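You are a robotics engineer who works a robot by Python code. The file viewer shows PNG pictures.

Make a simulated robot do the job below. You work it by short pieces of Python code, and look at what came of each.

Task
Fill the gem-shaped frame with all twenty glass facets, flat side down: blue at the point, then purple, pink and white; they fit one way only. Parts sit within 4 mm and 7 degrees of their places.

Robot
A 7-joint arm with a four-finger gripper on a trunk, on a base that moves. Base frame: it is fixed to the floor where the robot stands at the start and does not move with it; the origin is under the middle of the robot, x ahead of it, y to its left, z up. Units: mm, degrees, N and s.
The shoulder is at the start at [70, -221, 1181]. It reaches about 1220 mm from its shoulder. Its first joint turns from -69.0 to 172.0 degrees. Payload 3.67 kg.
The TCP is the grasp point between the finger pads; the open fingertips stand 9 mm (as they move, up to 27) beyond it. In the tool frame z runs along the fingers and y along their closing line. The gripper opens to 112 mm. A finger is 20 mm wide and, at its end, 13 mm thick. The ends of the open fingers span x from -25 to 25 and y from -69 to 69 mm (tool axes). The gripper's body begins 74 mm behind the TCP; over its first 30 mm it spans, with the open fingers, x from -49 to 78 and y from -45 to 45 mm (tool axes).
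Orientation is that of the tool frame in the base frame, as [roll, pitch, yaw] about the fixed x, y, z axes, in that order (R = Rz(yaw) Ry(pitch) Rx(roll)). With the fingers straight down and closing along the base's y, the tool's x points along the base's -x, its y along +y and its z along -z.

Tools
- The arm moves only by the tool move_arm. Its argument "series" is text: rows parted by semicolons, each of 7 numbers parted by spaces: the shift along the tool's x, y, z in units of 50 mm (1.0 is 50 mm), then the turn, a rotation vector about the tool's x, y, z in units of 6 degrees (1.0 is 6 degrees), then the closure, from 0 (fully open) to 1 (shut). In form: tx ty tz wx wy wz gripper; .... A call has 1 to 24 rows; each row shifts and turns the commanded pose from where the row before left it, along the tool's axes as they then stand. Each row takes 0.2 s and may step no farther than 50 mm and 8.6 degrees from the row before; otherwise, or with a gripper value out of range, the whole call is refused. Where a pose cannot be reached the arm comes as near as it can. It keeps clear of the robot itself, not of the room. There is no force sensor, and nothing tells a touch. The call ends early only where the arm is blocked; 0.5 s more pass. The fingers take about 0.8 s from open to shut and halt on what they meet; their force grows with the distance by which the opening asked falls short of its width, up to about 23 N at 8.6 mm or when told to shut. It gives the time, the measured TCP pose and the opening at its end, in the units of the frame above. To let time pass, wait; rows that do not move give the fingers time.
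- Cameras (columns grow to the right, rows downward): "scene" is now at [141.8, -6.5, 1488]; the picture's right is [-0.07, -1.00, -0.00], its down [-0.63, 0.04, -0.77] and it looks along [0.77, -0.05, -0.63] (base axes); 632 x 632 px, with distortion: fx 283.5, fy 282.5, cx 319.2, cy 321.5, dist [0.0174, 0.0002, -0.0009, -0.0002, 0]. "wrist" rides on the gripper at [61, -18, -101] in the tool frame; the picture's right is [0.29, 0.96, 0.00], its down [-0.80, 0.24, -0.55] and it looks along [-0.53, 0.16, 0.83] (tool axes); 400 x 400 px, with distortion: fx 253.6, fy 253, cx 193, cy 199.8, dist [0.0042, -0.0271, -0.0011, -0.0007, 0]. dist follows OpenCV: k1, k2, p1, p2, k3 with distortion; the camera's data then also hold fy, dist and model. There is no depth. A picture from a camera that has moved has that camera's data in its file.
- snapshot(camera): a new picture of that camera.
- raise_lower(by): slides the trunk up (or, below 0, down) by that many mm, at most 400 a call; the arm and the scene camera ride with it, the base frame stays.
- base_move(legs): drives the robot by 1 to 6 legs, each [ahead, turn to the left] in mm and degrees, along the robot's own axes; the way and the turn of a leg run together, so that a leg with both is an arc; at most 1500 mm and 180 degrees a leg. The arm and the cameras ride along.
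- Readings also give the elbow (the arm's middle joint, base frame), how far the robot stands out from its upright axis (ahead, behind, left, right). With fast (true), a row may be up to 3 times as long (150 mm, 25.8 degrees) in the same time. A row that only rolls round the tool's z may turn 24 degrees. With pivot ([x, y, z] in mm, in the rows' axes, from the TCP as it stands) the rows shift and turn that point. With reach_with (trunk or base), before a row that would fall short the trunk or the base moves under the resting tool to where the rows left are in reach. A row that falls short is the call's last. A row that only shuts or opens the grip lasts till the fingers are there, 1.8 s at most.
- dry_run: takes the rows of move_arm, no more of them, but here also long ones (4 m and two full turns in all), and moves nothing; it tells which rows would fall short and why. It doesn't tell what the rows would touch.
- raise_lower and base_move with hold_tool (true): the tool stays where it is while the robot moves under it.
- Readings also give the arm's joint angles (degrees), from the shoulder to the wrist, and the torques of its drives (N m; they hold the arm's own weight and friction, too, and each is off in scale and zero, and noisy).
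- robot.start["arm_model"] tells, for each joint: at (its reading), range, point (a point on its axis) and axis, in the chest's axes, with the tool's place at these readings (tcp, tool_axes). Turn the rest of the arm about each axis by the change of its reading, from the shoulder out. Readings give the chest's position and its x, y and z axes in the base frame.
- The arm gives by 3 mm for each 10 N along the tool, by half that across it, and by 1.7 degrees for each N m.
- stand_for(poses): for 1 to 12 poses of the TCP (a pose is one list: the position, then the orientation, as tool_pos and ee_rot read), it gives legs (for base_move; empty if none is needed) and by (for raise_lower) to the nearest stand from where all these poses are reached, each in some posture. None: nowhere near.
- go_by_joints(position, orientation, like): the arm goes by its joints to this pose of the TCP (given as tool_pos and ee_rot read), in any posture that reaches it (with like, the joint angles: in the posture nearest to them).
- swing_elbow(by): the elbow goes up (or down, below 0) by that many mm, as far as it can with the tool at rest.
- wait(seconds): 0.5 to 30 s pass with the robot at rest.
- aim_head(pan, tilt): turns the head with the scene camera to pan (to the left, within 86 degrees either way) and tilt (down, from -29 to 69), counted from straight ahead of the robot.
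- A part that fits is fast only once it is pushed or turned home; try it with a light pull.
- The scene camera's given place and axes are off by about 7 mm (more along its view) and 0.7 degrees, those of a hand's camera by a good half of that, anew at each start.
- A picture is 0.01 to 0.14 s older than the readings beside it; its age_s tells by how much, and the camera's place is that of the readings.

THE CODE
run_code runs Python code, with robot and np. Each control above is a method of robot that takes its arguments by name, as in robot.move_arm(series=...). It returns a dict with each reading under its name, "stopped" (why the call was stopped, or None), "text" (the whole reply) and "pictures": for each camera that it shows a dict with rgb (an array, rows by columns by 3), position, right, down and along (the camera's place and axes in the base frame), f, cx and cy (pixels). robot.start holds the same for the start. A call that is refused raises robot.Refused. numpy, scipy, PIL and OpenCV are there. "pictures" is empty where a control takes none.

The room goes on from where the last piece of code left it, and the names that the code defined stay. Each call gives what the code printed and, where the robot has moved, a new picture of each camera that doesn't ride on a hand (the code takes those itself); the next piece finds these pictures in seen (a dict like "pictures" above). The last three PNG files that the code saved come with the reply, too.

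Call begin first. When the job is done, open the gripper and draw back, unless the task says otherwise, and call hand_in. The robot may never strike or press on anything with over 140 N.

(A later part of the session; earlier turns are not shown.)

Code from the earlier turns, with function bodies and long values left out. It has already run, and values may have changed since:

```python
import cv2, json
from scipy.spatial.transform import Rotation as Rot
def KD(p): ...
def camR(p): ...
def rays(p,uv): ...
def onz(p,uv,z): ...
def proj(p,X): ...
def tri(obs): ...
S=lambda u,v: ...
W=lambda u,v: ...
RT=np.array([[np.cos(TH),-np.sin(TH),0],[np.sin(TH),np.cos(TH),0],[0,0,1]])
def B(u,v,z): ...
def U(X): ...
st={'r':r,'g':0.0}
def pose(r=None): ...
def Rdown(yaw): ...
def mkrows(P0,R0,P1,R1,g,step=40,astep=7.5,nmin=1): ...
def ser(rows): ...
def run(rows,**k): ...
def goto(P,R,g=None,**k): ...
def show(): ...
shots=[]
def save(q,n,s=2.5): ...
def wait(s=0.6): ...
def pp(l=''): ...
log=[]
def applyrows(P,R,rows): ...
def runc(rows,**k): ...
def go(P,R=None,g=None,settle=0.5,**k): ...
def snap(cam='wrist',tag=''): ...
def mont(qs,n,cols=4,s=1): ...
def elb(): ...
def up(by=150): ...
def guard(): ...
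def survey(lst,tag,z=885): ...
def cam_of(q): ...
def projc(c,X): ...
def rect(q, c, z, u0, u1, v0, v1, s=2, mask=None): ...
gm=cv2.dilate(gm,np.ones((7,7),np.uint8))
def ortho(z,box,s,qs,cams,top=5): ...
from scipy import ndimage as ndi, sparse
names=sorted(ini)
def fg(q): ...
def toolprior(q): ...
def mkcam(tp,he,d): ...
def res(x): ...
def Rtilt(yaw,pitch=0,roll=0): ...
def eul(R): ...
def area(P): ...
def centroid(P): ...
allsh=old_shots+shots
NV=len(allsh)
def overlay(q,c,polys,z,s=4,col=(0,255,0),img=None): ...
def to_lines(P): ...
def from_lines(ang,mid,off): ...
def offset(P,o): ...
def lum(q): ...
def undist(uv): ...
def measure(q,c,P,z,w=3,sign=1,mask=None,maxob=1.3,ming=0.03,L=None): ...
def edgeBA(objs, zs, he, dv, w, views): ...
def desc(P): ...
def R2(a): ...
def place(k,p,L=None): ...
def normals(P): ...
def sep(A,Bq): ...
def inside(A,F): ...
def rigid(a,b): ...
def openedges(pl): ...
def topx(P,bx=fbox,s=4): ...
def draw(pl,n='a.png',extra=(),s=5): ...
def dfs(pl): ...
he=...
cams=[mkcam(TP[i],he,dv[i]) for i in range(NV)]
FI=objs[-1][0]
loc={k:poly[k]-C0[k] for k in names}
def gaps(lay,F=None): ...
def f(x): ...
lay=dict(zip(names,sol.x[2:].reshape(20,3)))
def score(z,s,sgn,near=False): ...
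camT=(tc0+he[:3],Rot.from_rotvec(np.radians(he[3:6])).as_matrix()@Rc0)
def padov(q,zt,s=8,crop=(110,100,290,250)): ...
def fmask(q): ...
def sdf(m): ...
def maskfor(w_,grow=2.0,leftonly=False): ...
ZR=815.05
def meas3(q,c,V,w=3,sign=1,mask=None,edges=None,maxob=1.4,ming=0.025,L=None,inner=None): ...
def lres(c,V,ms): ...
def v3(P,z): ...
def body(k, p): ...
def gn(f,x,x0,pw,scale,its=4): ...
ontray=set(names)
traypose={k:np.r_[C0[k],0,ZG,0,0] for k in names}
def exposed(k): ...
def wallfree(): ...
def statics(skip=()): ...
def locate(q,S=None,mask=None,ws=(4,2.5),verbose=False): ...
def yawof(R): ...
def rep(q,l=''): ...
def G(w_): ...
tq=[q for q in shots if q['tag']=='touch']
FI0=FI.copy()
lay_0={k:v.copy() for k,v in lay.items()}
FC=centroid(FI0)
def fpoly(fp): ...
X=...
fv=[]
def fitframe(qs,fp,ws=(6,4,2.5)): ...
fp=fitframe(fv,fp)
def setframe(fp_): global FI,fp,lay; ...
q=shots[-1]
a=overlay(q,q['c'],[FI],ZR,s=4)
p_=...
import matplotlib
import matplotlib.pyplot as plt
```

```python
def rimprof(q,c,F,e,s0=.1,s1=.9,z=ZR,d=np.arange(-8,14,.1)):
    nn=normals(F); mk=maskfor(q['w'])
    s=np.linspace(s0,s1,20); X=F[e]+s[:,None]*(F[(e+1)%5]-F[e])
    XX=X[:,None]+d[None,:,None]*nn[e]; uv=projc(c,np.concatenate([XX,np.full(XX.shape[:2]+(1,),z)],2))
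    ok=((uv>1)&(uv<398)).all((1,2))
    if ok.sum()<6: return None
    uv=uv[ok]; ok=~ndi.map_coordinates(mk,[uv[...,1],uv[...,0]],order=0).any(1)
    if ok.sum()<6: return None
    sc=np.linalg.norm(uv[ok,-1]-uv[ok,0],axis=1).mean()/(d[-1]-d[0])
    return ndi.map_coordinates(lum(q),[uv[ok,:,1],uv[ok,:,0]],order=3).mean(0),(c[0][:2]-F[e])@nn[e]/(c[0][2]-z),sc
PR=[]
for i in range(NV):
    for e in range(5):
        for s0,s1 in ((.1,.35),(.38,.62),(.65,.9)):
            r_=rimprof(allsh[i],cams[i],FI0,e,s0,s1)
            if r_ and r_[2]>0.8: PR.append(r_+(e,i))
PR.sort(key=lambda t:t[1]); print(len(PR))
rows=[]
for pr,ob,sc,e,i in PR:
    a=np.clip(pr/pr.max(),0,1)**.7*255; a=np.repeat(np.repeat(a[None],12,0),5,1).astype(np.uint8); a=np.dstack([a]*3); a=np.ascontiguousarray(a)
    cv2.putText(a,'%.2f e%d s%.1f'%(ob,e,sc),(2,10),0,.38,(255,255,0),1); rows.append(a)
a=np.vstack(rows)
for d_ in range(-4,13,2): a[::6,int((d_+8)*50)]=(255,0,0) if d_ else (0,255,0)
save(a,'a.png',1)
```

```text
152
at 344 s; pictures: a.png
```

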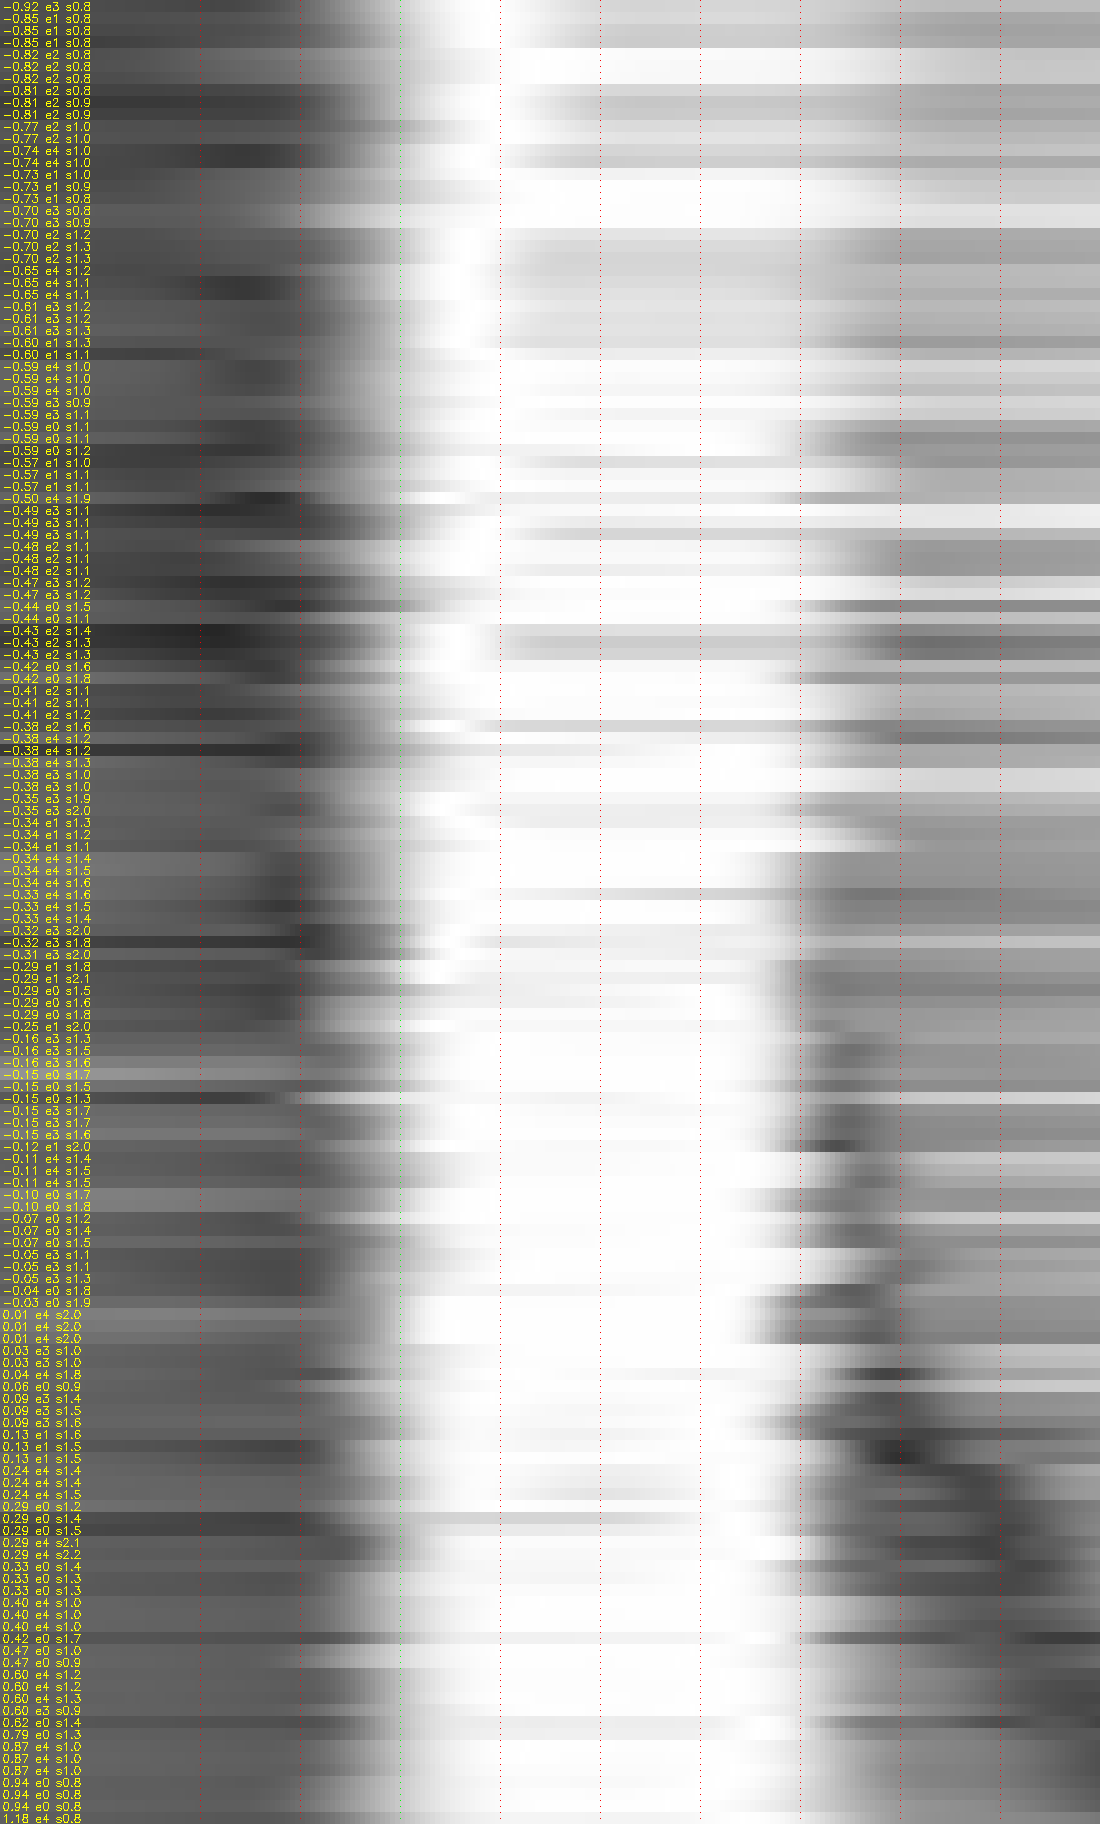

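```python
def edgeoffs(q,c,F,off,z,sign,w=2.5):
    V=v3(offset(F,off),z); out=[]; nn=normals(F)
    for e,ry,uv in meas3(q,c,V,w,sign,maskfor(q['w']),ming=0.012):
        D=ry@c[1].T; X=c[0]+D*((z-c[0][2])/D[:,2])[:,None]; o=(X[:,:2]-F[e])@nn[e]
        if len(o)>8: out.append((e,(c[0][:2]-F[e])@nn[e]/(c[0][2]-z),np.median(o),np.std(o),len(o)))
    return out
A=np.array([o for i in range(NV) for o in edgeoffs(allsh[i],cams[i],FI0,8.5,ZR,1)]); A=A[np.argsort(A[:,1])]; print(A.round(2))
```

```text
[[ 2.   -1.18  9.53  0.14 15.  ]
 [ 1.   -1.08  9.29  0.14 15.  ]
 [ 3.   -0.93  8.96  0.16 53.  ]
 [ 3.   -0.92  8.62  0.12 36.  ]
 [ 1.   -0.85  8.81  0.12 80.  ]
 [ 2.   -0.82  9.27  0.12 29.  ]
 [ 2.   -0.81  8.95  0.11 38.  ]
 [ 2.   -0.77  8.99  0.08 17.  ]
 [ 4.   -0.74  8.54  0.2  26.  ]
 [ 1.   -0.73  8.93  0.27 77.  ]
 [ 2.   -0.7   8.44  0.07 39.  ]
 [ 4.   -0.65  7.92  0.19 39.  ]
 [ 3.   -0.61  8.29  0.07 55.  ]
 [ 1.   -0.6   8.6   0.24 40.  ]
 [ 4.   -0.59  8.06  0.07 39.  ]
 [ 3.   -0.59  8.54  0.17 51.  ]
 [ 0.   -0.59  7.92  0.15 80.  ]
 [ 1.   -0.57  8.79  0.09 63.  ]
 [ 4.   -0.5   7.59  0.05 14.  ]
 [ 3.   -0.49  8.29  0.34 64.  ]
 [ 0.   -0.48  8.    0.14 12.  ]
 [ 2.   -0.48  8.4   0.09 42.  ]
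 [ 3.   -0.47  8.97  0.25 46.  ]
 [ 0.   -0.44  8.13  0.1  40.  ]
 [ 2.   -0.43  8.72  0.11 45.  ]
 [ 0.   -0.42  7.73  0.15 49.  ]
 [ 2.   -0.41  8.45  0.13 39.  ]
 [ 2.   -0.38  8.08  0.04 20.  ]
 [ 4.   -0.38  8.08  0.21 46.  ]
 [ 3.   -0.38  8.4   0.11 16.  ]
 [ 3.   -0.35  7.82  0.11 41.  ]
 [ 1.   -0.34  8.61  0.32 80.  ]
 [ 4.   -0.34  7.51  0.08 47.  ]
 [ 4.   -0.33  7.55  0.12 52.  ]
 [ 4.   -0.33  8.11  0.06 24.  ]
 [ 3.   -0.32  7.64  0.1  31.  ]
 [ 3.   -0.31  7.78  0.06 16.  ]
 [ 1.   -0.29  7.45  0.11 43.  ]
 [ 0.   -0.29  7.4   0.08 75.  ]
 [ 1.   -0.25  7.63  0.06 22.  ]
 [ 3.   -0.16  7.7   0.07 72.  ]
 [ 0.   -0.15  7.5   0.07 60.  ]
 [ 3.   -0.15  7.66  0.13 80.  ]
 [ 4.   -0.15  8.19  0.03 20.  ]
 [ 1.   -0.12  7.68  0.12 28.  ]
 [ 4.   -0.11  8.09  0.03 45.  ]
 [ 0.   -0.1   7.5   0.09 36.  ]
 [ 0.   -0.07  7.76  0.05 64.  ]
 [ 3.   -0.05  8.44  0.08 74.  ]
 [ 0.   -0.04  7.7   0.05 48.  ]
 [ 0.   -0.03  7.3   0.1  30.  ]
 [ 4.    0.01  7.19  0.09 36.  ]
 [ 3.    0.03  8.21  0.03 20.  ]
 [ 4.    0.04  8.4   0.05 16.  ]
 [ 0.    0.06  7.93  0.03 12.  ]
 [ 3.    0.09  7.68  0.36 80.  ]
 [ 1.    0.13  8.14  0.41 59.  ]
 [ 4.    0.24  7.83  0.16 50.  ]
 [ 0.    0.29  7.82  0.08 75.  ]
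 [ 4.    0.29  8.17  0.05 44.  ]
 [ 0.    0.33  7.86  0.12 77.  ]
 [ 4.    0.4   8.42  0.12 37.  ]
 [ 0.    0.42  7.92  0.04 25.  ]
 [ 0.    0.47  8.11  0.1  43.  ]
 [ 4.    0.6   8.22  0.06 33.  ]
 [ 3.    0.6   8.3   0.06 11.  ]
 [ 0.    0.62  8.08  0.04 17.  ]
 [ 4.    0.66  8.22  0.04 13.  ]
 [ 0.    0.76  7.88  0.1  13.  ]
 [ 0.    0.79  8.19  0.06 24.  ]
 [ 0.    0.81  8.03  0.11 13.  ]
 [ 4.    0.86  8.35  0.09 12.  ]
 [ 4.    0.87  8.24  0.09 40.  ]
 [ 0.    0.94  8.13  0.1  60.  ]
 [ 4.    1.18  8.38  0.07 13.  ]
 [ 4.    1.25  8.48  0.21 35.  ]]
at 344 s; pictures: none, as the robot has not moved
```

```python
ZF=810.0; ZT=806.5; HG=11.0; HC=14.0
order=['B4','B5','B1','B3','B2','V1','V2','V4','V3','V5','P3','P2','P5','P4','P1','W4','W2','W1','W5','W3']
def wrap(a): return (a+180)%360-180
def ytop(Q,x):
    best=-1e9
    for i in range(len(Q)):
        a,b=Q[i],Q[(i+1)%len(Q)]
        if min(a[0],b[0])<=x<=max(a[0],b[0]) and a[0]!=b[0]: best=max(best,a[1]+(b[1]-a[1])*(x-a[0])/(b[0]-a[0]))
    return best
def grasps(k):
    P=loc[k]; out=[]
    for e in range(len(P)):
        a,b=P[e],P[(e+1)%len(P)]; L=np.linalg.norm(b-a); t=(b-a)/L; n=np.array([-t[1],t[0]])
        Q=np.c_[(P-a)@t,(P-a)@n]; iv=Q[:,1].argmax(); xv,Wd=Q[iv]; cand=[]
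        for x0 in np.arange(xv-22,xv+22.1,1.0):
            if 7.5<=abs(x0-xv)<=22.1: cand.append((x0,xv,Wd,'pad',min(abs(x0-xv)-5,25-abs(x0-xv))))
        xs=np.linspace(xv-5,xv+5,101); df=[abs(ytop(Q,x-5)-ytop(Q,x+5)) for x in xs]; x0=xs[int(np.argmin(df))]
        if min(df)<0.3 and abs(x0-xv)<3.5: cand.append((x0,x0,ytop(Q,x0-5),'gap',5))
        for x0,xc,w_,kind,pm in cand:
            iv_=[(max(0,lo),min(L,hi)) for lo,hi in ((x0-25,x0-5),(x0+5,x0+25)) if min(L,hi)-max(0,lo)>1.5]
            if not iv_: continue
            lo,hi=iv_[0][0],iv_[-1][1]; m=min(xc-lo,hi-xc)+(2 if kind=='gap' else 0)
            if m<1.5: continue
            cen_=a+t*x0+n*w_/2
            out.append(dict(k=k,e=e,c=cen_,ang=np.degrees(np.arctan2(t[1],t[0])),w=w_,W=Wd,kind=kind,m=m,pm=pm,span=hi-lo,off=-cen_@t))
    return out
def fingers(c,ang,w0,w1):
    t=np.array([np.cos(np.radians(ang)),np.sin(np.radians(ang))]); n=np.array([-t[1],t[0]]); out=[]
    for sy in (-1,1):
        for x0,x1 in ((-25.5,-4.5),(4.5,25.5)):
            ya,yb=sorted((sy*w0/2,sy*(w1/2+13)))
            out.append(np.array([c+t*x+n*y for x,y in ((x0,ya),(x1,ya),(x1,yb),(x0,yb))]))
    return out
def p2(p6): return np.r_[p6[0],p6[1],np.radians(p6[2])]
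def obst(F,others):
    h=5.0 if min(inside(f,FI) for f in F)<0 else 0
    for j,p_ in others.items():
        P=place(j,p_)
        if min(sep(f,P) for f in F)>0.3: continue
        for s in (1,.89,.78,.67,.56):
            if min(sep(f,p_[:2]+(P-p_[:2])*s) for f in F)<0.3: h=max(h,min(14,11+3*(1-s+.11)/.44))
    return h
TRAY=np.array([[606.,-283],[612,-549],[941,-541],[936,-277]]); TRAY=TRAY if area(TRAY)>0 else TRAY[::-1]
def options(k,tray,done,tgt,tp=None):
    tp=p2(traypose[k]) if tp is None else tp; out=[]
    for g in grasps(k):
        c0=R2(tp[2])@g['c']+tp[:2]; a0=g['ang']+np.degrees(tp[2]); F=fingers(c0,a0,g['w'],g['W']+7)
        cl=min([sep(f,place(j,p2(traypose[j]))) for j in tray if j!=k for f in F]+[20])
        c1=R2(tgt[2])@g['c']+tgt[:2]; a1=g['ang']+np.degrees(tgt[2]); h=obst(fingers(c1,a1,g['w'],g['w']+5),done)
        for fl in (0,180):
            y0,y1=wrap(a0+fl),wrap(a1+fl)
            if y0>150: y0-=360
            if y1>130: y1-=360
            if y0<-165 or y1<-185: continue
            vmin=c1[1]+min(-100*np.sin(np.radians(y1))-40*abs(np.cos(np.radians(y1))),-65)
            if vmin<-838: continue
            sc=min(g['m'],9)+min(g['pm'],4)+min(g['span'],25)*.1-abs(g['off'])*.12-max(0,h-6.5)*.6-max(0,3-cl)*5-abs(y1+20)*.006-abs(y0)*.003
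            out.append(dict(g,y0=y0,y1=y1,c0=c0,c1=c1,cl=cl,h=h,sc=sc,tin=min(inside(f,TRAY) for f in F)))
    return sorted(out,key=lambda o:-o['sc'])
def pr_(o): print('  ',o['k'],'e',o['e'],o['kind'],*['%s %.1f'%(n,o[n]) for n in ('w','m','pm','span','off','cl','tin','h','y0','y1','sc')])
tray=set(names); done={}; ex=[]
for k in order:
    O_=options(k,tray,done,lay[k]); seen_=set()
    for o in O_:
        if (o['e'],o['kind']) not in seen_ and len(seen_)<3: seen_.add((o['e'],o['kind'])); pr_(o)
    print(); tray.discard(k); done[k]=lay[k]
```

```text
B4 e 2 pad w 31.4 m 16.0 pm 4.0 span 41.4 off 8.0 cl 4.1 tin -6.0 h 5.0 y0 -147.6 y1 -1.5 sc 14.0
   B4 e 0 pad w 34.8 m 8.3 pm 4.0 span 36.1 off -3.1 cl 11.7 tin -3.1 h 5.0 y0 -105.7 y1 40.4 sc 13.7
   B4 e 2 gap w 26.9 m 19.1 pm 5.0 span 42.1 off -1.0 cl 1.6 tin -3.3 h 5.0 y0 -147.6 y1 -1.5 sc 7.6

   B5 e 1 pad w 27.9 m 16.0 pm 4.0 span 34.0 off 11.8 cl 5.7 tin -25.8 h 14.0 y0 132.9 y1 40.8 sc 8.8
   B5 e 0 pad w 45.4 m 5.7 pm 5.0 span 23.2 off -9.4 cl 3.7 tin -25.2 h 14.0 y0 21.8 y1 -70.2 sc 6.0
   B5 e 1 gap w 24.1 m 19.2 pm 5.0 span 42.2 off 3.6 cl 1.0 tin -21.8 h 14.0 y0 132.9 y1 40.8 sc -0.3

   B1 e 0 gap w 33.7 m 17.5 pm 5.0 span 33.9 off 1.4 cl 10.2 tin -13.3 h 14.0 y0 -30.2 y1 -100.8 sc 10.3
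   B1 e 0 pad w 38.9 m 16.0 pm 4.0 span 33.1 off -6.0 cl 7.6 tin -5.6 h 14.0 y0 -30.2 y1 -100.8 sc 9.7
   B1 e 3 pad w 35.6 m 3.6 pm 10.0 span 41.1 off -0.0 cl 9.2 tin -9.7 h 12.5 y0 26.8 y1 -43.8 sc 6.3

   B3 e 1 pad w 47.8 m 4.6 pm 5.0 span 9.6 off -14.7 cl 5.4 tin 82.1 h 14.0 y0 61.3 y1 -118.2 sc 2.5
   B3 e 5 pad w 47.9 m 3.0 pm 3.0 span 10.0 off 12.9 cl 2.5 tin 88.6 h 14.0 y0 73.2 y1 -106.3 sc -2.1
   B3 e 4 pad w 33.5 m 8.7 pm 9.0 span 19.7 off 6.8 cl -3.9 tin 93.8 h 14.0 y0 2.1 y1 -177.4 sc -25.9

   B2 e 2 gap w 32.4 m 10.5 pm 5.0 span 19.6 off -0.5 cl 13.7 tin -15.0 h 14.0 y0 19.1 y1 2.3 sc 10.2
   B2 e 1 gap w 29.9 m 11.1 pm 5.0 span 23.1 off -3.1 cl 4.1 tin -22.8 h 14.0 y0 -53.2 y1 -70.0 sc 10.0
   B2 e 0 pad w 33.8 m 7.1 pm 4.0 span 24.5 off 6.0 cl 7.4 tin -25.8 h 14.0 y0 57.6 y1 40.8 sc 7.8

   V1 e 2 pad w 23.1 m 9.0 pm 9.0 span 20.0 off 11.2 cl 6.5 tin 15.7 h 14.0 y0 -94.4 y1 -30.6 sc 8.8
   V1 e 3 pad w 20.9 m 3.0 pm 3.0 span 18.5 off -17.2 cl 1.0 tin 0.1 h 14.0 y0 21.8 y1 85.6 sc -9.3
   V1 e 3 gap w 17.2 m 14.3 pm 5.0 span 25.8 off 1.6 cl -4.4 tin 17.0 h 14.0 y0 21.8 y1 85.6 sc -26.9

   V2 e 2 gap w 20.0 m 14.8 pm 5.0 span 32.2 off -1.4 cl 6.4 tin 61.7 h 14.0 y0 -18.4 y1 88.3 sc 10.1
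   V2 e 2 pad w 25.0 m 12.4 pm 4.0 span 32.2 off 7.2 cl 12.6 tin 67.0 h 14.0 y0 -18.4 y1 88.3 sc 9.4
   V2 e 0 pad w 26.8 m 8.1 pm 4.0 span 27.1 off -4.8 cl 10.0 tin 55.1 h 14.0 y0 -155.3 y1 -48.6 sc 8.9

   V4 e 1 gap w 38.9 m 18.6 pm 5.0 span 33.4 off -4.5 cl 5.4 tin 49.3 h 14.0 y0 -106.1 y1 -100.9 sc 9.7
   V4 e 1 pad w 41.2 m 15.8 pm 4.0 span 31.8 off 5.5 cl 5.7 tin 40.1 h 14.0 y0 -106.1 y1 -100.9 sc 9.5
   V4 e 4 pad w 44.5 m 5.4 pm 4.0 span 31.4 off 0.1 cl 9.7 tin 47.5 h 14.0 y0 -76.1 y1 -70.8 sc 6.9

   V3 e 4 pad w 39.7 m 9.8 pm 4.0 span 39.1 off -1.6 cl 20.0 tin 7.8 h 14.0 y0 -64.7 y1 2.0 sc 10.5
   V3 e 1 gap w 30.9 m 22.3 pm 5.0 span 45.3 off -3.3 cl 19.6 tin 6.4 h 14.0 y0 -110.4 y1 -43.7 sc 10.1
   V3 e 4 gap w 32.8 m 13.7 pm 5.0 span 36.7 off 5.5 cl 18.8 tin 2.7 h 14.0 y0 -64.7 y1 2.0 sc 10.0

   V5 e 1 gap w 29.1 m 13.9 pm 5.0 span 28.5 off -4.1 cl 3.2 tin 19.4 h 14.0 y0 95.1 y1 -15.0 sc 10.2
   V5 e 4 gap w 26.2 m 15.8 pm 5.0 span 28.6 off 0.8 cl 4.7 tin 3.2 h 14.0 y0 140.5 y1 30.4 sc 10.2
   V5 e 2 pad w 30.7 m 13.0 pm 4.0 span 32.0 off 6.3 cl 10.7 tin 4.4 h 14.0 y0 18.4 y1 -91.7 sc 9.8

   P3 e 1 gap w 29.1 m 15.7 pm 5.0 span 29.0 off 0.5 cl 4.9 tin 26.3 h 14.0 y0 -111.3 y1 -14.8 sc 10.6
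   P3 e 4 pad w 31.9 m 16.0 pm 4.0 span 34.1 off 5.6 cl 10.9 tin 25.0 h 14.0 y0 -55.7 y1 40.8 sc 9.8
   P3 e 1 pad w 32.9 m 9.0 pm 9.0 span 20.0 off 16.9 cl 7.3 tin 34.4 h 14.0 y0 -111.3 y1 -14.8 sc 8.1

   P2 e 2 pad w 37.3 m 16.0 pm 4.0 span 39.1 off -3.2 cl 20.0 tin -1.4 h 14.0 y0 -152.7 y1 -25.7 sc 10.1
   P2 e 1 pad w 36.6 m 16.0 pm 4.0 span 40.2 off 2.2 cl 20.0 tin 13.2 h 14.0 y0 92.6 y1 -140.5 sc 9.7
   P2 e 1 gap w 32.3 m 21.9 pm 5.0 span 41.1 off -3.8 cl 20.0 tin 7.1 h 14.0 y0 92.6 y1 -140.5 sc 9.5

   P5 e 4 pad w 23.4 m 8.3 pm 7.0 span 45.3 off 2.8 cl 3.8 tin -5.9 h 14.0 y0 -109.1 y1 -49.4 sc 9.4
   P5 e 2 pad w 24.8 m 1.8 pm 7.0 span 38.8 off 0.4 cl 8.8 tin 5.5 h 14.0 y0 -85.6 y1 -25.9 sc 3.4
   P5 e 0 pad w 51.7 m 3.2 pm 8.0 span 9.8 off 17.5 cl 3.4 tin -16.4 h 14.0 y0 -2.5 y1 57.3 sc 1.2

   P4 e 5 pad w 32.2 m 6.9 pm 4.0 span 31.5 off -1.6 cl 20.0 tin 3.0 h 14.0 y0 101.4 y1 -71.0 sc 8.1
   P4 e 2 pad w 39.8 m 7.5 pm 8.0 span 19.2 off 13.5 cl 20.0 tin -12.6 h 14.0 y0 149.5 y1 -22.9 sc 6.8
   P4 e 0 pad w 40.4 m 3.2 pm 4.0 span 19.8 off -4.8 cl 20.0 tin 1.2 h 14.0 y0 -160.1 y1 27.5 sc 3.3

   P1 e 3 gap w 22.4 m 15.0 pm 5.0 span 33.2 off -1.4 cl 20.0 tin -0.8 h 14.0 y0 -40.0 y1 61.7 sc 10.2
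   P1 e 3 pad w 24.9 m 12.2 pm 4.0 span 33.2 off 6.8 cl 20.0 tin 4.5 h 14.0 y0 -40.0 y1 61.7 sc 9.6

   W4 e 1 gap w 24.5 m 17.9 pm 5.0 span 32.8 off -1.1 cl 12.7 tin 57.6 h 14.0 y0 138.4 y1 -54.2 sc 10.3
   W4 e 2 gap w 24.6 m 17.5 pm 5.0 span 32.5 off 1.0 cl 18.5 tin 61.1 h 14.0 y0 -105.5 y1 61.9 sc 10.1
   W4 e 1 pad w 29.2 m 14.3 pm 4.0 span 32.8 off 5.2 cl 11.9 tin 58.3 h 14.0 y0 138.4 y1 -54.2 sc 9.8

   W2 e 3 gap w 27.3 m 24.0 pm 5.0 span 45.6 off 0.6 cl 4.5 tin -7.4 h 14.0 y0 51.3 y1 -49.5 sc 10.6
   W2 e 3 pad w 31.1 m 16.0 pm 4.0 span 38.7 off -9.3 cl 8.4 tin -16.2 h 14.0 y0 51.3 y1 -49.5 sc 9.6
   W2 e 0 pad w 38.4 m 3.8 pm 4.0 span 19.8 off 12.1 cl 2.9 tin -2.7 h 14.0 y0 9.3 y1 -91.6 sc 3.0

   W1 e 0 gap w 29.3 m 17.0 pm 5.0 span 32.8 off -2.4 cl 20.0 tin 53.5 h 14.0 y0 42.6 y1 -42.5 sc 10.4
   W1 e 0 pad w 31.0 m 12.6 pm 4.0 span 32.8 off -9.0 cl 20.0 tin 58.5 h 14.0 y0 42.6 y1 -42.5 sc 9.7
   W1 e 1 pad w 43.3 m 1.7 pm 4.0 span 21.8 off 4.7 cl 20.0 tin 40.8 h 14.0 y0 -40.4 y1 -125.5 sc 2.1

   W5 e 3 pad w 26.9 m 10.3 pm 4.0 span 39.2 off 0.4 cl 20.0 tin -16.8 h 14.0 y0 45.8 y1 88.4 sc 10.2
   W5 e 0 gap w 32.1 m 9.3 pm 5.0 span 19.7 off -1.9 cl 20.0 tin -11.7 h 14.0 y0 -13.9 y1 28.8 sc 9.9
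   W5 e 2 pad w 37.8 m 9.0 pm 9.0 span 19.6 off 8.4 cl 20.0 tin -21.0 h 14.0 y0 -59.9 y1 -17.3 sc 9.3

   W3 e 3 gap w 23.0 m 16.6 pm 5.0 span 33.7 off 1.4 cl 20.0 tin -5.0 h 14.0 y0 85.3 y1 -54.0 sc 10.4
   W3 e 3 pad w 27.2 m 14.0 pm 4.0 span 33.7 off -7.0 cl 20.0 tin -13.6 h 14.0 y0 85.3 y1 -54.0 sc 9.7
   W3 e 0 pad w 30.2 m 5.4 pm 4.0 span 32.0 off 2.4 cl 20.0 tin -18.0 h 14.0 y0 48.0 y1 -91.3 sc 6.5
at 344 s; pictures: none, as the robot has not moved
```

```python
for z in (805,807,809,811,813,815):
    acc=[]
    for i in range(NV):
        im_,ok,X=rect(allsh[i],cams[i],z,650,900,-570,-540,s=1.5,mask=gm); a_=im_.astype(np.float32).max(2); a_[~ok]=np.nan; acc.append(a_)
    print(z,np.nanmean(np.nanvar(np.array(acc),0)).round(1),end='; ')
print()
st['yaw']=0.0; st['b']=np.zeros(3); st['by']=0.0
def tipz(w_): return float(np.interp(w_,[0,15,30,40,50,60,112],[26.6,27,26.8,26.2,25.3,24,9]))
def cmdP(): return U(st['C'][0])
def gy(P,yaw=None,g=None,settle=.5,step=40,tilt=(0,0)):
    yaw=st['yaw'] if yaw is None else yaw; P0=cmdP(); y0=st['yaw']; n=int(np.ceil(abs(yaw-y0)/120+1e-9)); P=np.array(P,float)
    for i in range(1,n+1):
        Rr=RT@Rot.from_rotvec(np.radians([tilt[0],tilt[1],0])).as_matrix()@RT.T@Rdown(y0+(yaw-y0)*i/n)
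        e=go(RT@(P0+(P-P0)*i/n),Rr,g=g,settle=settle if i==n else 0,step=step)
    st['yaw']=yaw
    if settle and np.linalg.norm(e[:3])>4.5: print('!! pose error',e.round(1))
    return e
def travel(u,v,yaw,z=900,g=None,zend=None):
    P=cmdP()
    if P[2]<z-2: gy([P[0],P[1],z],settle=0,step=20)
    if v<-560 and (P[1]>-560 or abs(yaw-st['yaw'])>40):
        gy([(P[0]+u)/2 if P[1]>-560 else u,-540 if P[1]>-560 else -620,z],yaw,g=g,settle=0,step=35)
        if elb()[1]<-520: up()
    gy([u,v,z],yaw,g=g,settle=.3,step=35); guard()
    if zend: gy([u,v,zend],step=15)
def look(skip=(),tag=''):
    q=snap(tag=tag); mk=maskfor(q['w'])
    if st.get('held'):
        k,Vt=st['held']; uv=projc(camT,np.r_[Vt,Vt+[0,0,HG]]); mk=mk.copy(); cv2.fillConvexPoly(mk,cv2.convexHull(np.round(uv).astype(np.int32)),1); mk=cv2.dilate(mk,np.ones((3,3),np.uint8)); skip=tuple(skip)+(k,)
    q['mask']=mk; locate(q,statics(skip),mk); return q
def servo(P,yaw,tol=.3,ztol=.5,skip=(),n=4,step=12,v=False,tilt=(0,0)):
    P=np.array(P,float)
    for i in range(n):
        gy(P+st['b'],yaw+st['by'],step=step,tilt=tilt); q=look(skip); e=q['T'][0]-P; ey=wrap(yawof(q['T'][1])-yaw)
        if v: print('   servo',P.round(1),e.round(2),'%.2f'%ey,'n %d mad %.2f'%q['fit'][:2],q['fit'][2])
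        if np.linalg.norm(e[:2])<tol and abs(e[2])<ztol and abs(ey)<.3: break
        if np.linalg.norm(e)>4: raise RuntimeError('servo error %s'%e)
        if i<n-1: st['b']=st['b']-e*.85; st['by']-=ey
    return q,e
def fitpiece(qs,k,p0,sig=(3,3,5,.1,.05,.05),ws=(5,3,2),edges=None,held=False,maxob=1.4):
    qs=qs if isinstance(qs,list) else [qs]; x=np.array(p0,float)
    for w_ in ws:
        M=[(q['c'],meas3(q,q['c'],body(k,x),w_,1,maskfor(q['w'],1.5,held),edges,maxob=maxob)) for q in qs]
        if not any(m[1] for m in M): return x,np.zeros(0),np.array(sig,float)
        x,r,sd_=gn(lambda x:np.concatenate([lres(c,body(k,x),m) for c,m in M]),x,np.array(p0,float),1/np.array(sig),.15*w_,3)
    return x,r,sd_
def ov3(q,Vs,s=4,crop=None,gam=.75,cols=None):
    a=cv2.resize((255*(q['rgb']/255.)**gam).astype(np.uint8),None,fx=s,fy=s,interpolation=cv2.INTER_CUBIC)
    for j,V in enumerate(Vs):
        for i in range(len(V)):
            uv=projc(q['c'],np.linspace(V[i],V[(i+1)%len(V)],8)); uv=uv[uv[:,0]>-500]
            if len(uv)>1: cv2.polylines(a,[np.round(((uv+.5)*s-.5)*16).astype(np.int32)],False,cols[j] if cols else (0,255,0),1,cv2.LINE_AA,4)
    return a if crop is None else a[crop[1]*s:crop[3]*s,crop[0]*s:crop[2]*s]
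def approach(k,o,depth=4.5,open_=7):
    tp=traypose[k]; c0=R2(np.radians(tp[2]))@o['c']+tp[:2]
    st['b']=np.zeros(3); st['by']=0
    travel(c0[0],c0[1],o['y0'],g=G(o['W']+open_),zend=865)
    q=look((k,)); x,r,sd_=fitpiece(q,k,tp); print(k,'moved',(x-tp)[:3].round(2),len(r),np.median(abs(r)).round(2))
    assert len(r)>25 and np.linalg.norm((x-tp)[:2])<2
    z=tp[3]-depth+tipz(o['w']); st['b']=cmdP()-q['T'][0]
    servo([c0[0],c0[1],z+10],o['y0'],tol=.7,ztol=1,skip=(k,),n=2)
    q,e=servo([c0[0],c0[1],z],o['y0'],tol=.5,ztol=.4,skip=(k,),step=6); print('at grasp',e.round(2),q['fit'])
    return q
k='B4'; o=options(k,ontray,{},lay[k])[0]; pr_(o)
q=approach(k,o); save(ov3(q,[body(j,traypose[j]) for j in ontray],3),'a.png',1)
```

```text
805 433.1; 807 365.2; 809 381.7; 811 458.7; 813 554.4; 815 656.0; 
   B4 e 2 pad w 31.4 m 16.0 pm 4.0 span 41.4 off 8.0 cl 4.1 tin -6.0 h 5.0 y0 -147.6 y1 -1.5 sc 14.0
Traceback (most recent call last):
  File "code40", line 25, in travel
    gy([u,v,z],yaw,g=g,settle=.3,step=35); guard()
    ~~^^^^^^^^^^^^^^^^^^^^^^^^^^^^^^^^^^^
  File "code40", line 15, in gy
    e=go(RT@(P0+(P-P0)*i/n),Rr,g=g,settle=settle if i==n else 0,step=step)
  File "code9", line 24, in go
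    wait(settle); Pm,Rm=pose()
    ~~~~^^^^^^^^
  File "code8", line 3, in wait
    st['r']=robot.wait(seconds=s); return st['r']
            ~~~~~~~~~~^^^^^^^^^^^
Refused: 0.3 is not a number from 0.5 to 30
at 350 s; pictures: scene
```

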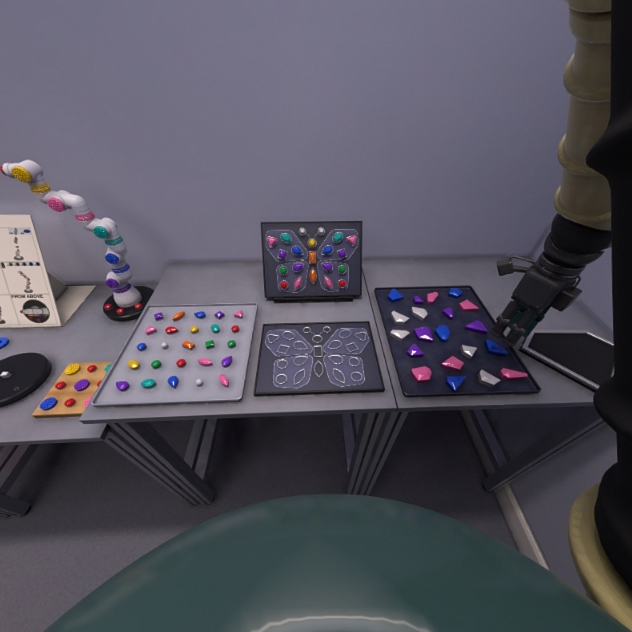

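```python
def wait(s=0.6):
    st['r']=robot.wait(seconds=max(.5,s)); return st['r']
st['yaw']=o['y0']
q=approach(k,o); save(ov3(q,[body(j,traypose[j]) for j in ontray],3),'a.png',1)
```

```text
B4 moved [ 0.01 -0.1  -0.01] 99 0.1
at grasp [-0.11  0.33  0.05] (312, np.float64(0.07246623378864327), array([0.03, 0.03, 0.04]))
at 358 s; pictures: scene, a.png
```

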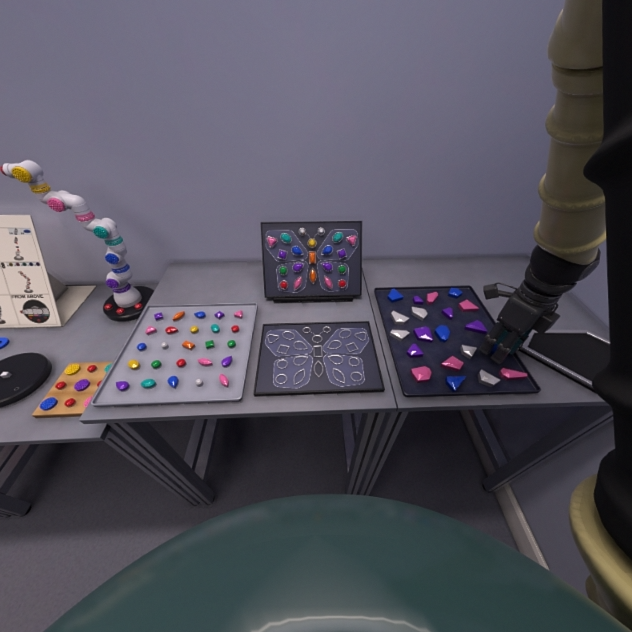

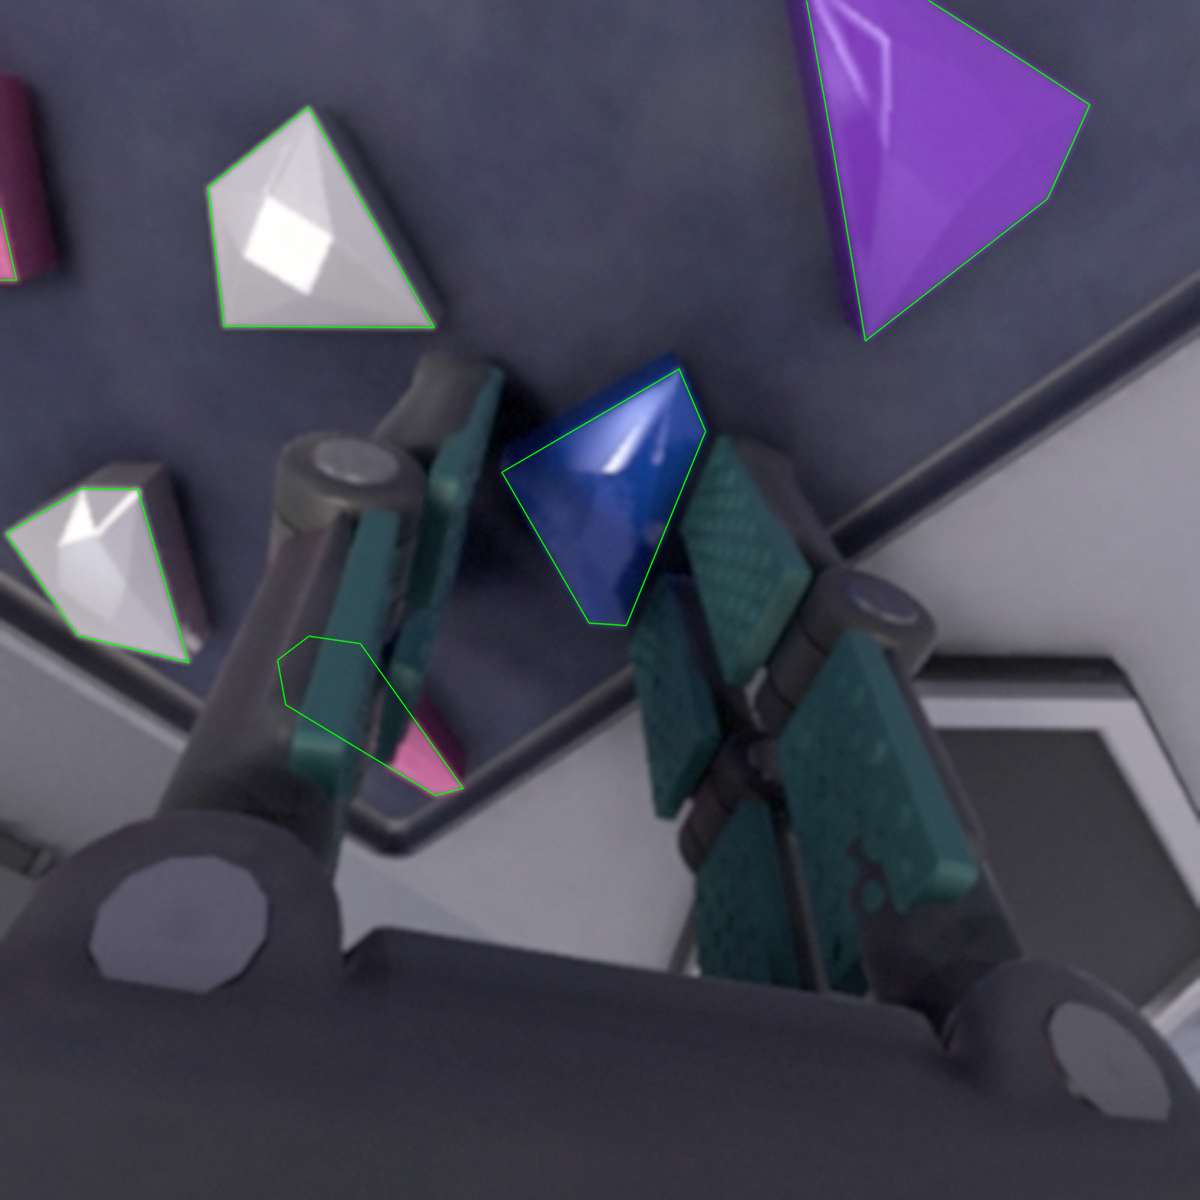

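```python
def grip(w_,rows=1):
    st['g']=G(w_); runc([[0,0,0,0,0,0,st['g']]]*rows); wait(.5)
def totool(T,V): return (V-T[0])@T[1]
def inhand(q,k,Vt,sig=(1.5,1.5,3,.3,.7,.7)):
    """refit the held facet; Vt: its shoulder polygon in tool axes"""
    V=Vt@q['T'][1].T+q['T'][0]; p0=pose6(k,V)
    x,r,sd_=fitpiece(q,k,p0,sig=sig,held=True,ws=(3,2,2))
    return totool(q['T'],body(k,x)),x-p0,r,sd_
def pose6(k,V):
    A=v3(loc[k],0); Rm=Rot.align_vectors(V-V.mean(0),A-A.mean(0))[0].as_matrix(); t=V.mean(0)-Rm@A.mean(0)
    n=Rm[:,2]; tv=np.cross([0,0,1],n); s_=np.linalg.norm(tv); tv=tv/max(s_,1e-9)*np.arcsin(min(1,s_)); Rz=Rot.from_rotvec(tv).as_matrix().T@Rm
    return np.r_[t[:2],np.degrees(np.arctan2(Rz[1,0],Rz[0,0])),t[2],np.degrees(tv[:2])]
def take(k,o,sq=3.5):
    grip(o['w']-sq); q=look((k,)); tp=traypose[k]
    x,r,sd_=fitpiece(q,k,tp,held=True); print('closed w',q['w'],'of %.1f'%o['w'],'shift',(x-tp)[:3].round(2),len(r),np.median(abs(r)).round(2),sd_[:3].round(2))
    Vt=totool(q['T'],body(k,x)); st['held']=(k,Vt); ontray.discard(k); st['q0']=q
    P=cmdP(); gy(P+[0,0,12],step=6,settle=0); gy(P+[0,0,30],step=12)
    q=look(); V2,d,r,sd_=inhand(q,k,Vt); print('lifted w',q['w'],'slip',d.round(2),len(r),np.median(abs(r)).round(2),sd_.round(2),'shoulder z in tool',V2[:,2].mean().round(2))
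    st['V0']=Vt; st['V1']=V2
    return q
q=take(k,o)
save(np.hstack([ov3(x_,[st['V0']@x_['T'][1].T+x_['T'][0]],6,(130,100,270,250)) for x_ in (st['q0'],q)]),'a.png',1)
```

```text
closed w 31.5 of 31.4 shift [-0.13 -0.27 -0.57] 75 0.18 [0.06 0.08 0.24]
lifted w 31.5 slip [ 0.05 -0.14  0.02  0.11  0.32 -0.01] 67 0.13 [0.09 0.12 0.26 0.26 0.51 0.56] shoulder z in tool 22.05
at 362 s; pictures: scene, a.png
```

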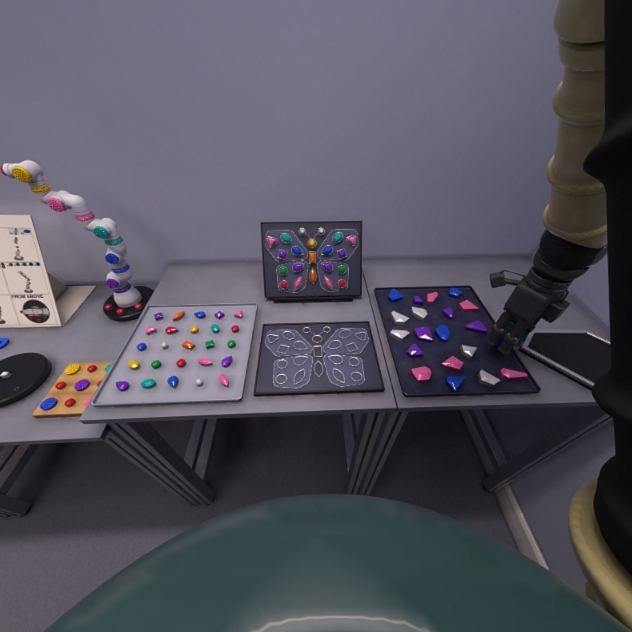

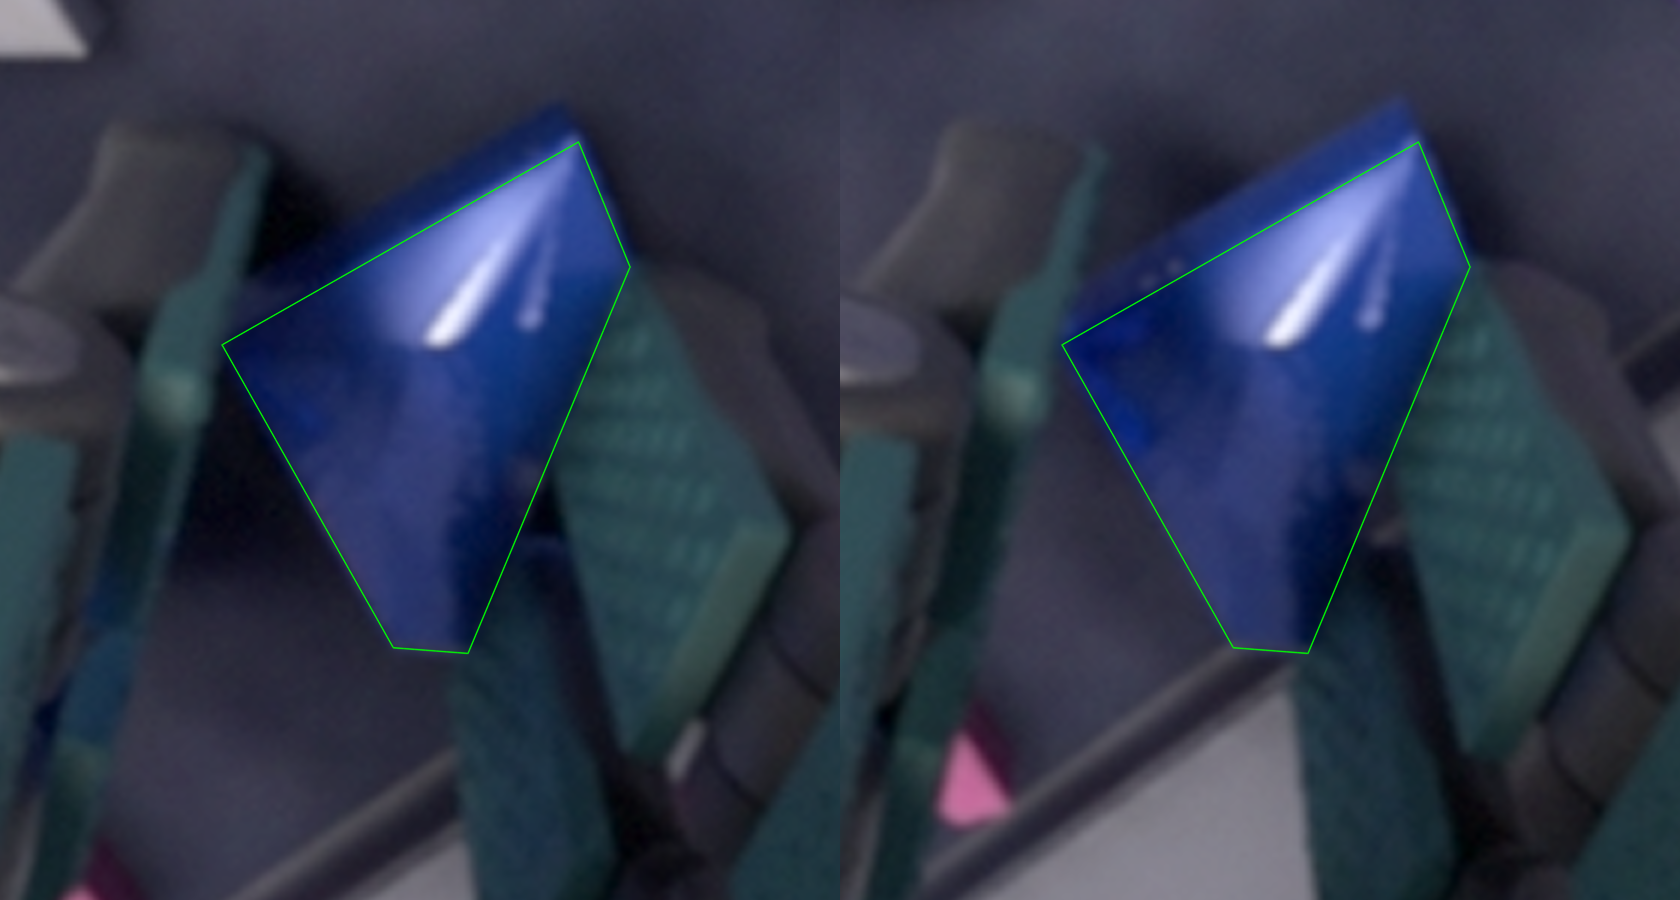

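```python
def mech(k,o,T):
    """held pose from the grasp itself: flush edge along the pad, centred between the pads"""
    V=totool(T,body(k,traypose[k])); e=o['e']; d=V[(e+1)%len(V)]-V[e]; a=np.arctan(d[1]/d[0]); c=V.mean(0)
    V=(V-c)@Rot.from_euler('z',-a).as_matrix().T+c; V[:,1]+=np.sign(V[e,1])*o['w']/2-V[e,1]
    return V
Vm=mech(k,o,st['q0']['T']); print((Vm-st['V0']).round(2),(Vm-st['V1']).round(2))
st['held']=(k,(Vm+st['V0'])/2)
def toolfor(k,tgt,zsh):
    """tool position and yaw that put the held facet at tgt (u,v,rad) with its shoulder at zsh"""
    Vt=st['held'][1]; A=(Vt@np.diag([-1.,1,-1]))[:,:2]; p_=rigid(A,place(k,tgt)); y=wrap(np.degrees(p_[2]))
    if y>135: y-=360
    return np.r_[p_[:2],zsh+Vt[:,2].mean()],y
def heldpose(q):
    k,Vt=st['held']; return pose6(k,Vt@q['T'][1].T+q['T'][0])
tgt=lay[k]+[2,0,0]; P,y=toolfor(k,tgt,ZF+HG); print(P,y)
travel(P[0],P[1],y,zend=P[2]+25); st['b']=np.zeros(3)
q,e=servo(P+[0,0,10],y,v=True); print(inhand(q,k,st['held'][1])[1].round(2))
save(ov3(q,[v3(FI,ZR),body(k,heldpose(q))],4,(0,0,400,300)),'a.png',1)
```

```text
[[ 0.11 -0.11  0.01]
 [ 0.29  0.09  0.01]
 [ 0.34  0.08  0.01]
 [ 0.35 -0.24  0.01]
 [ 0.28 -0.3   0.01]] [[ 0.15 -0.26  0.22]
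 [ 0.32 -0.06  0.03]
 [ 0.37 -0.07 -0.  ]
 [ 0.37 -0.38  0.13]
 [ 0.31 -0.44  0.19]]
[ 640.57334754 -696.02388406  843.15967188] -1.2525845905439041
   servo [ 640.6 -696.   853.2] [0.66 0.2  0.71] -0.49 n 97 mad 0.15 [0.12 0.09 0.14]
   servo [ 640.6 -696.   853.2] [-0.5   0.76  0.38] 0.10 n 87 mad 0.18 [0.18 0.12 0.18]
   servo [ 640.6 -696.   853.2] [-0.26 -0.1  -0.46] 0.09 n 90 mad 0.17 [0.15 0.1  0.16]
[ 0.37  0.21 -0.26  0.04 -0.42  0.2 ]
at 374 s; pictures: scene, a.png
```

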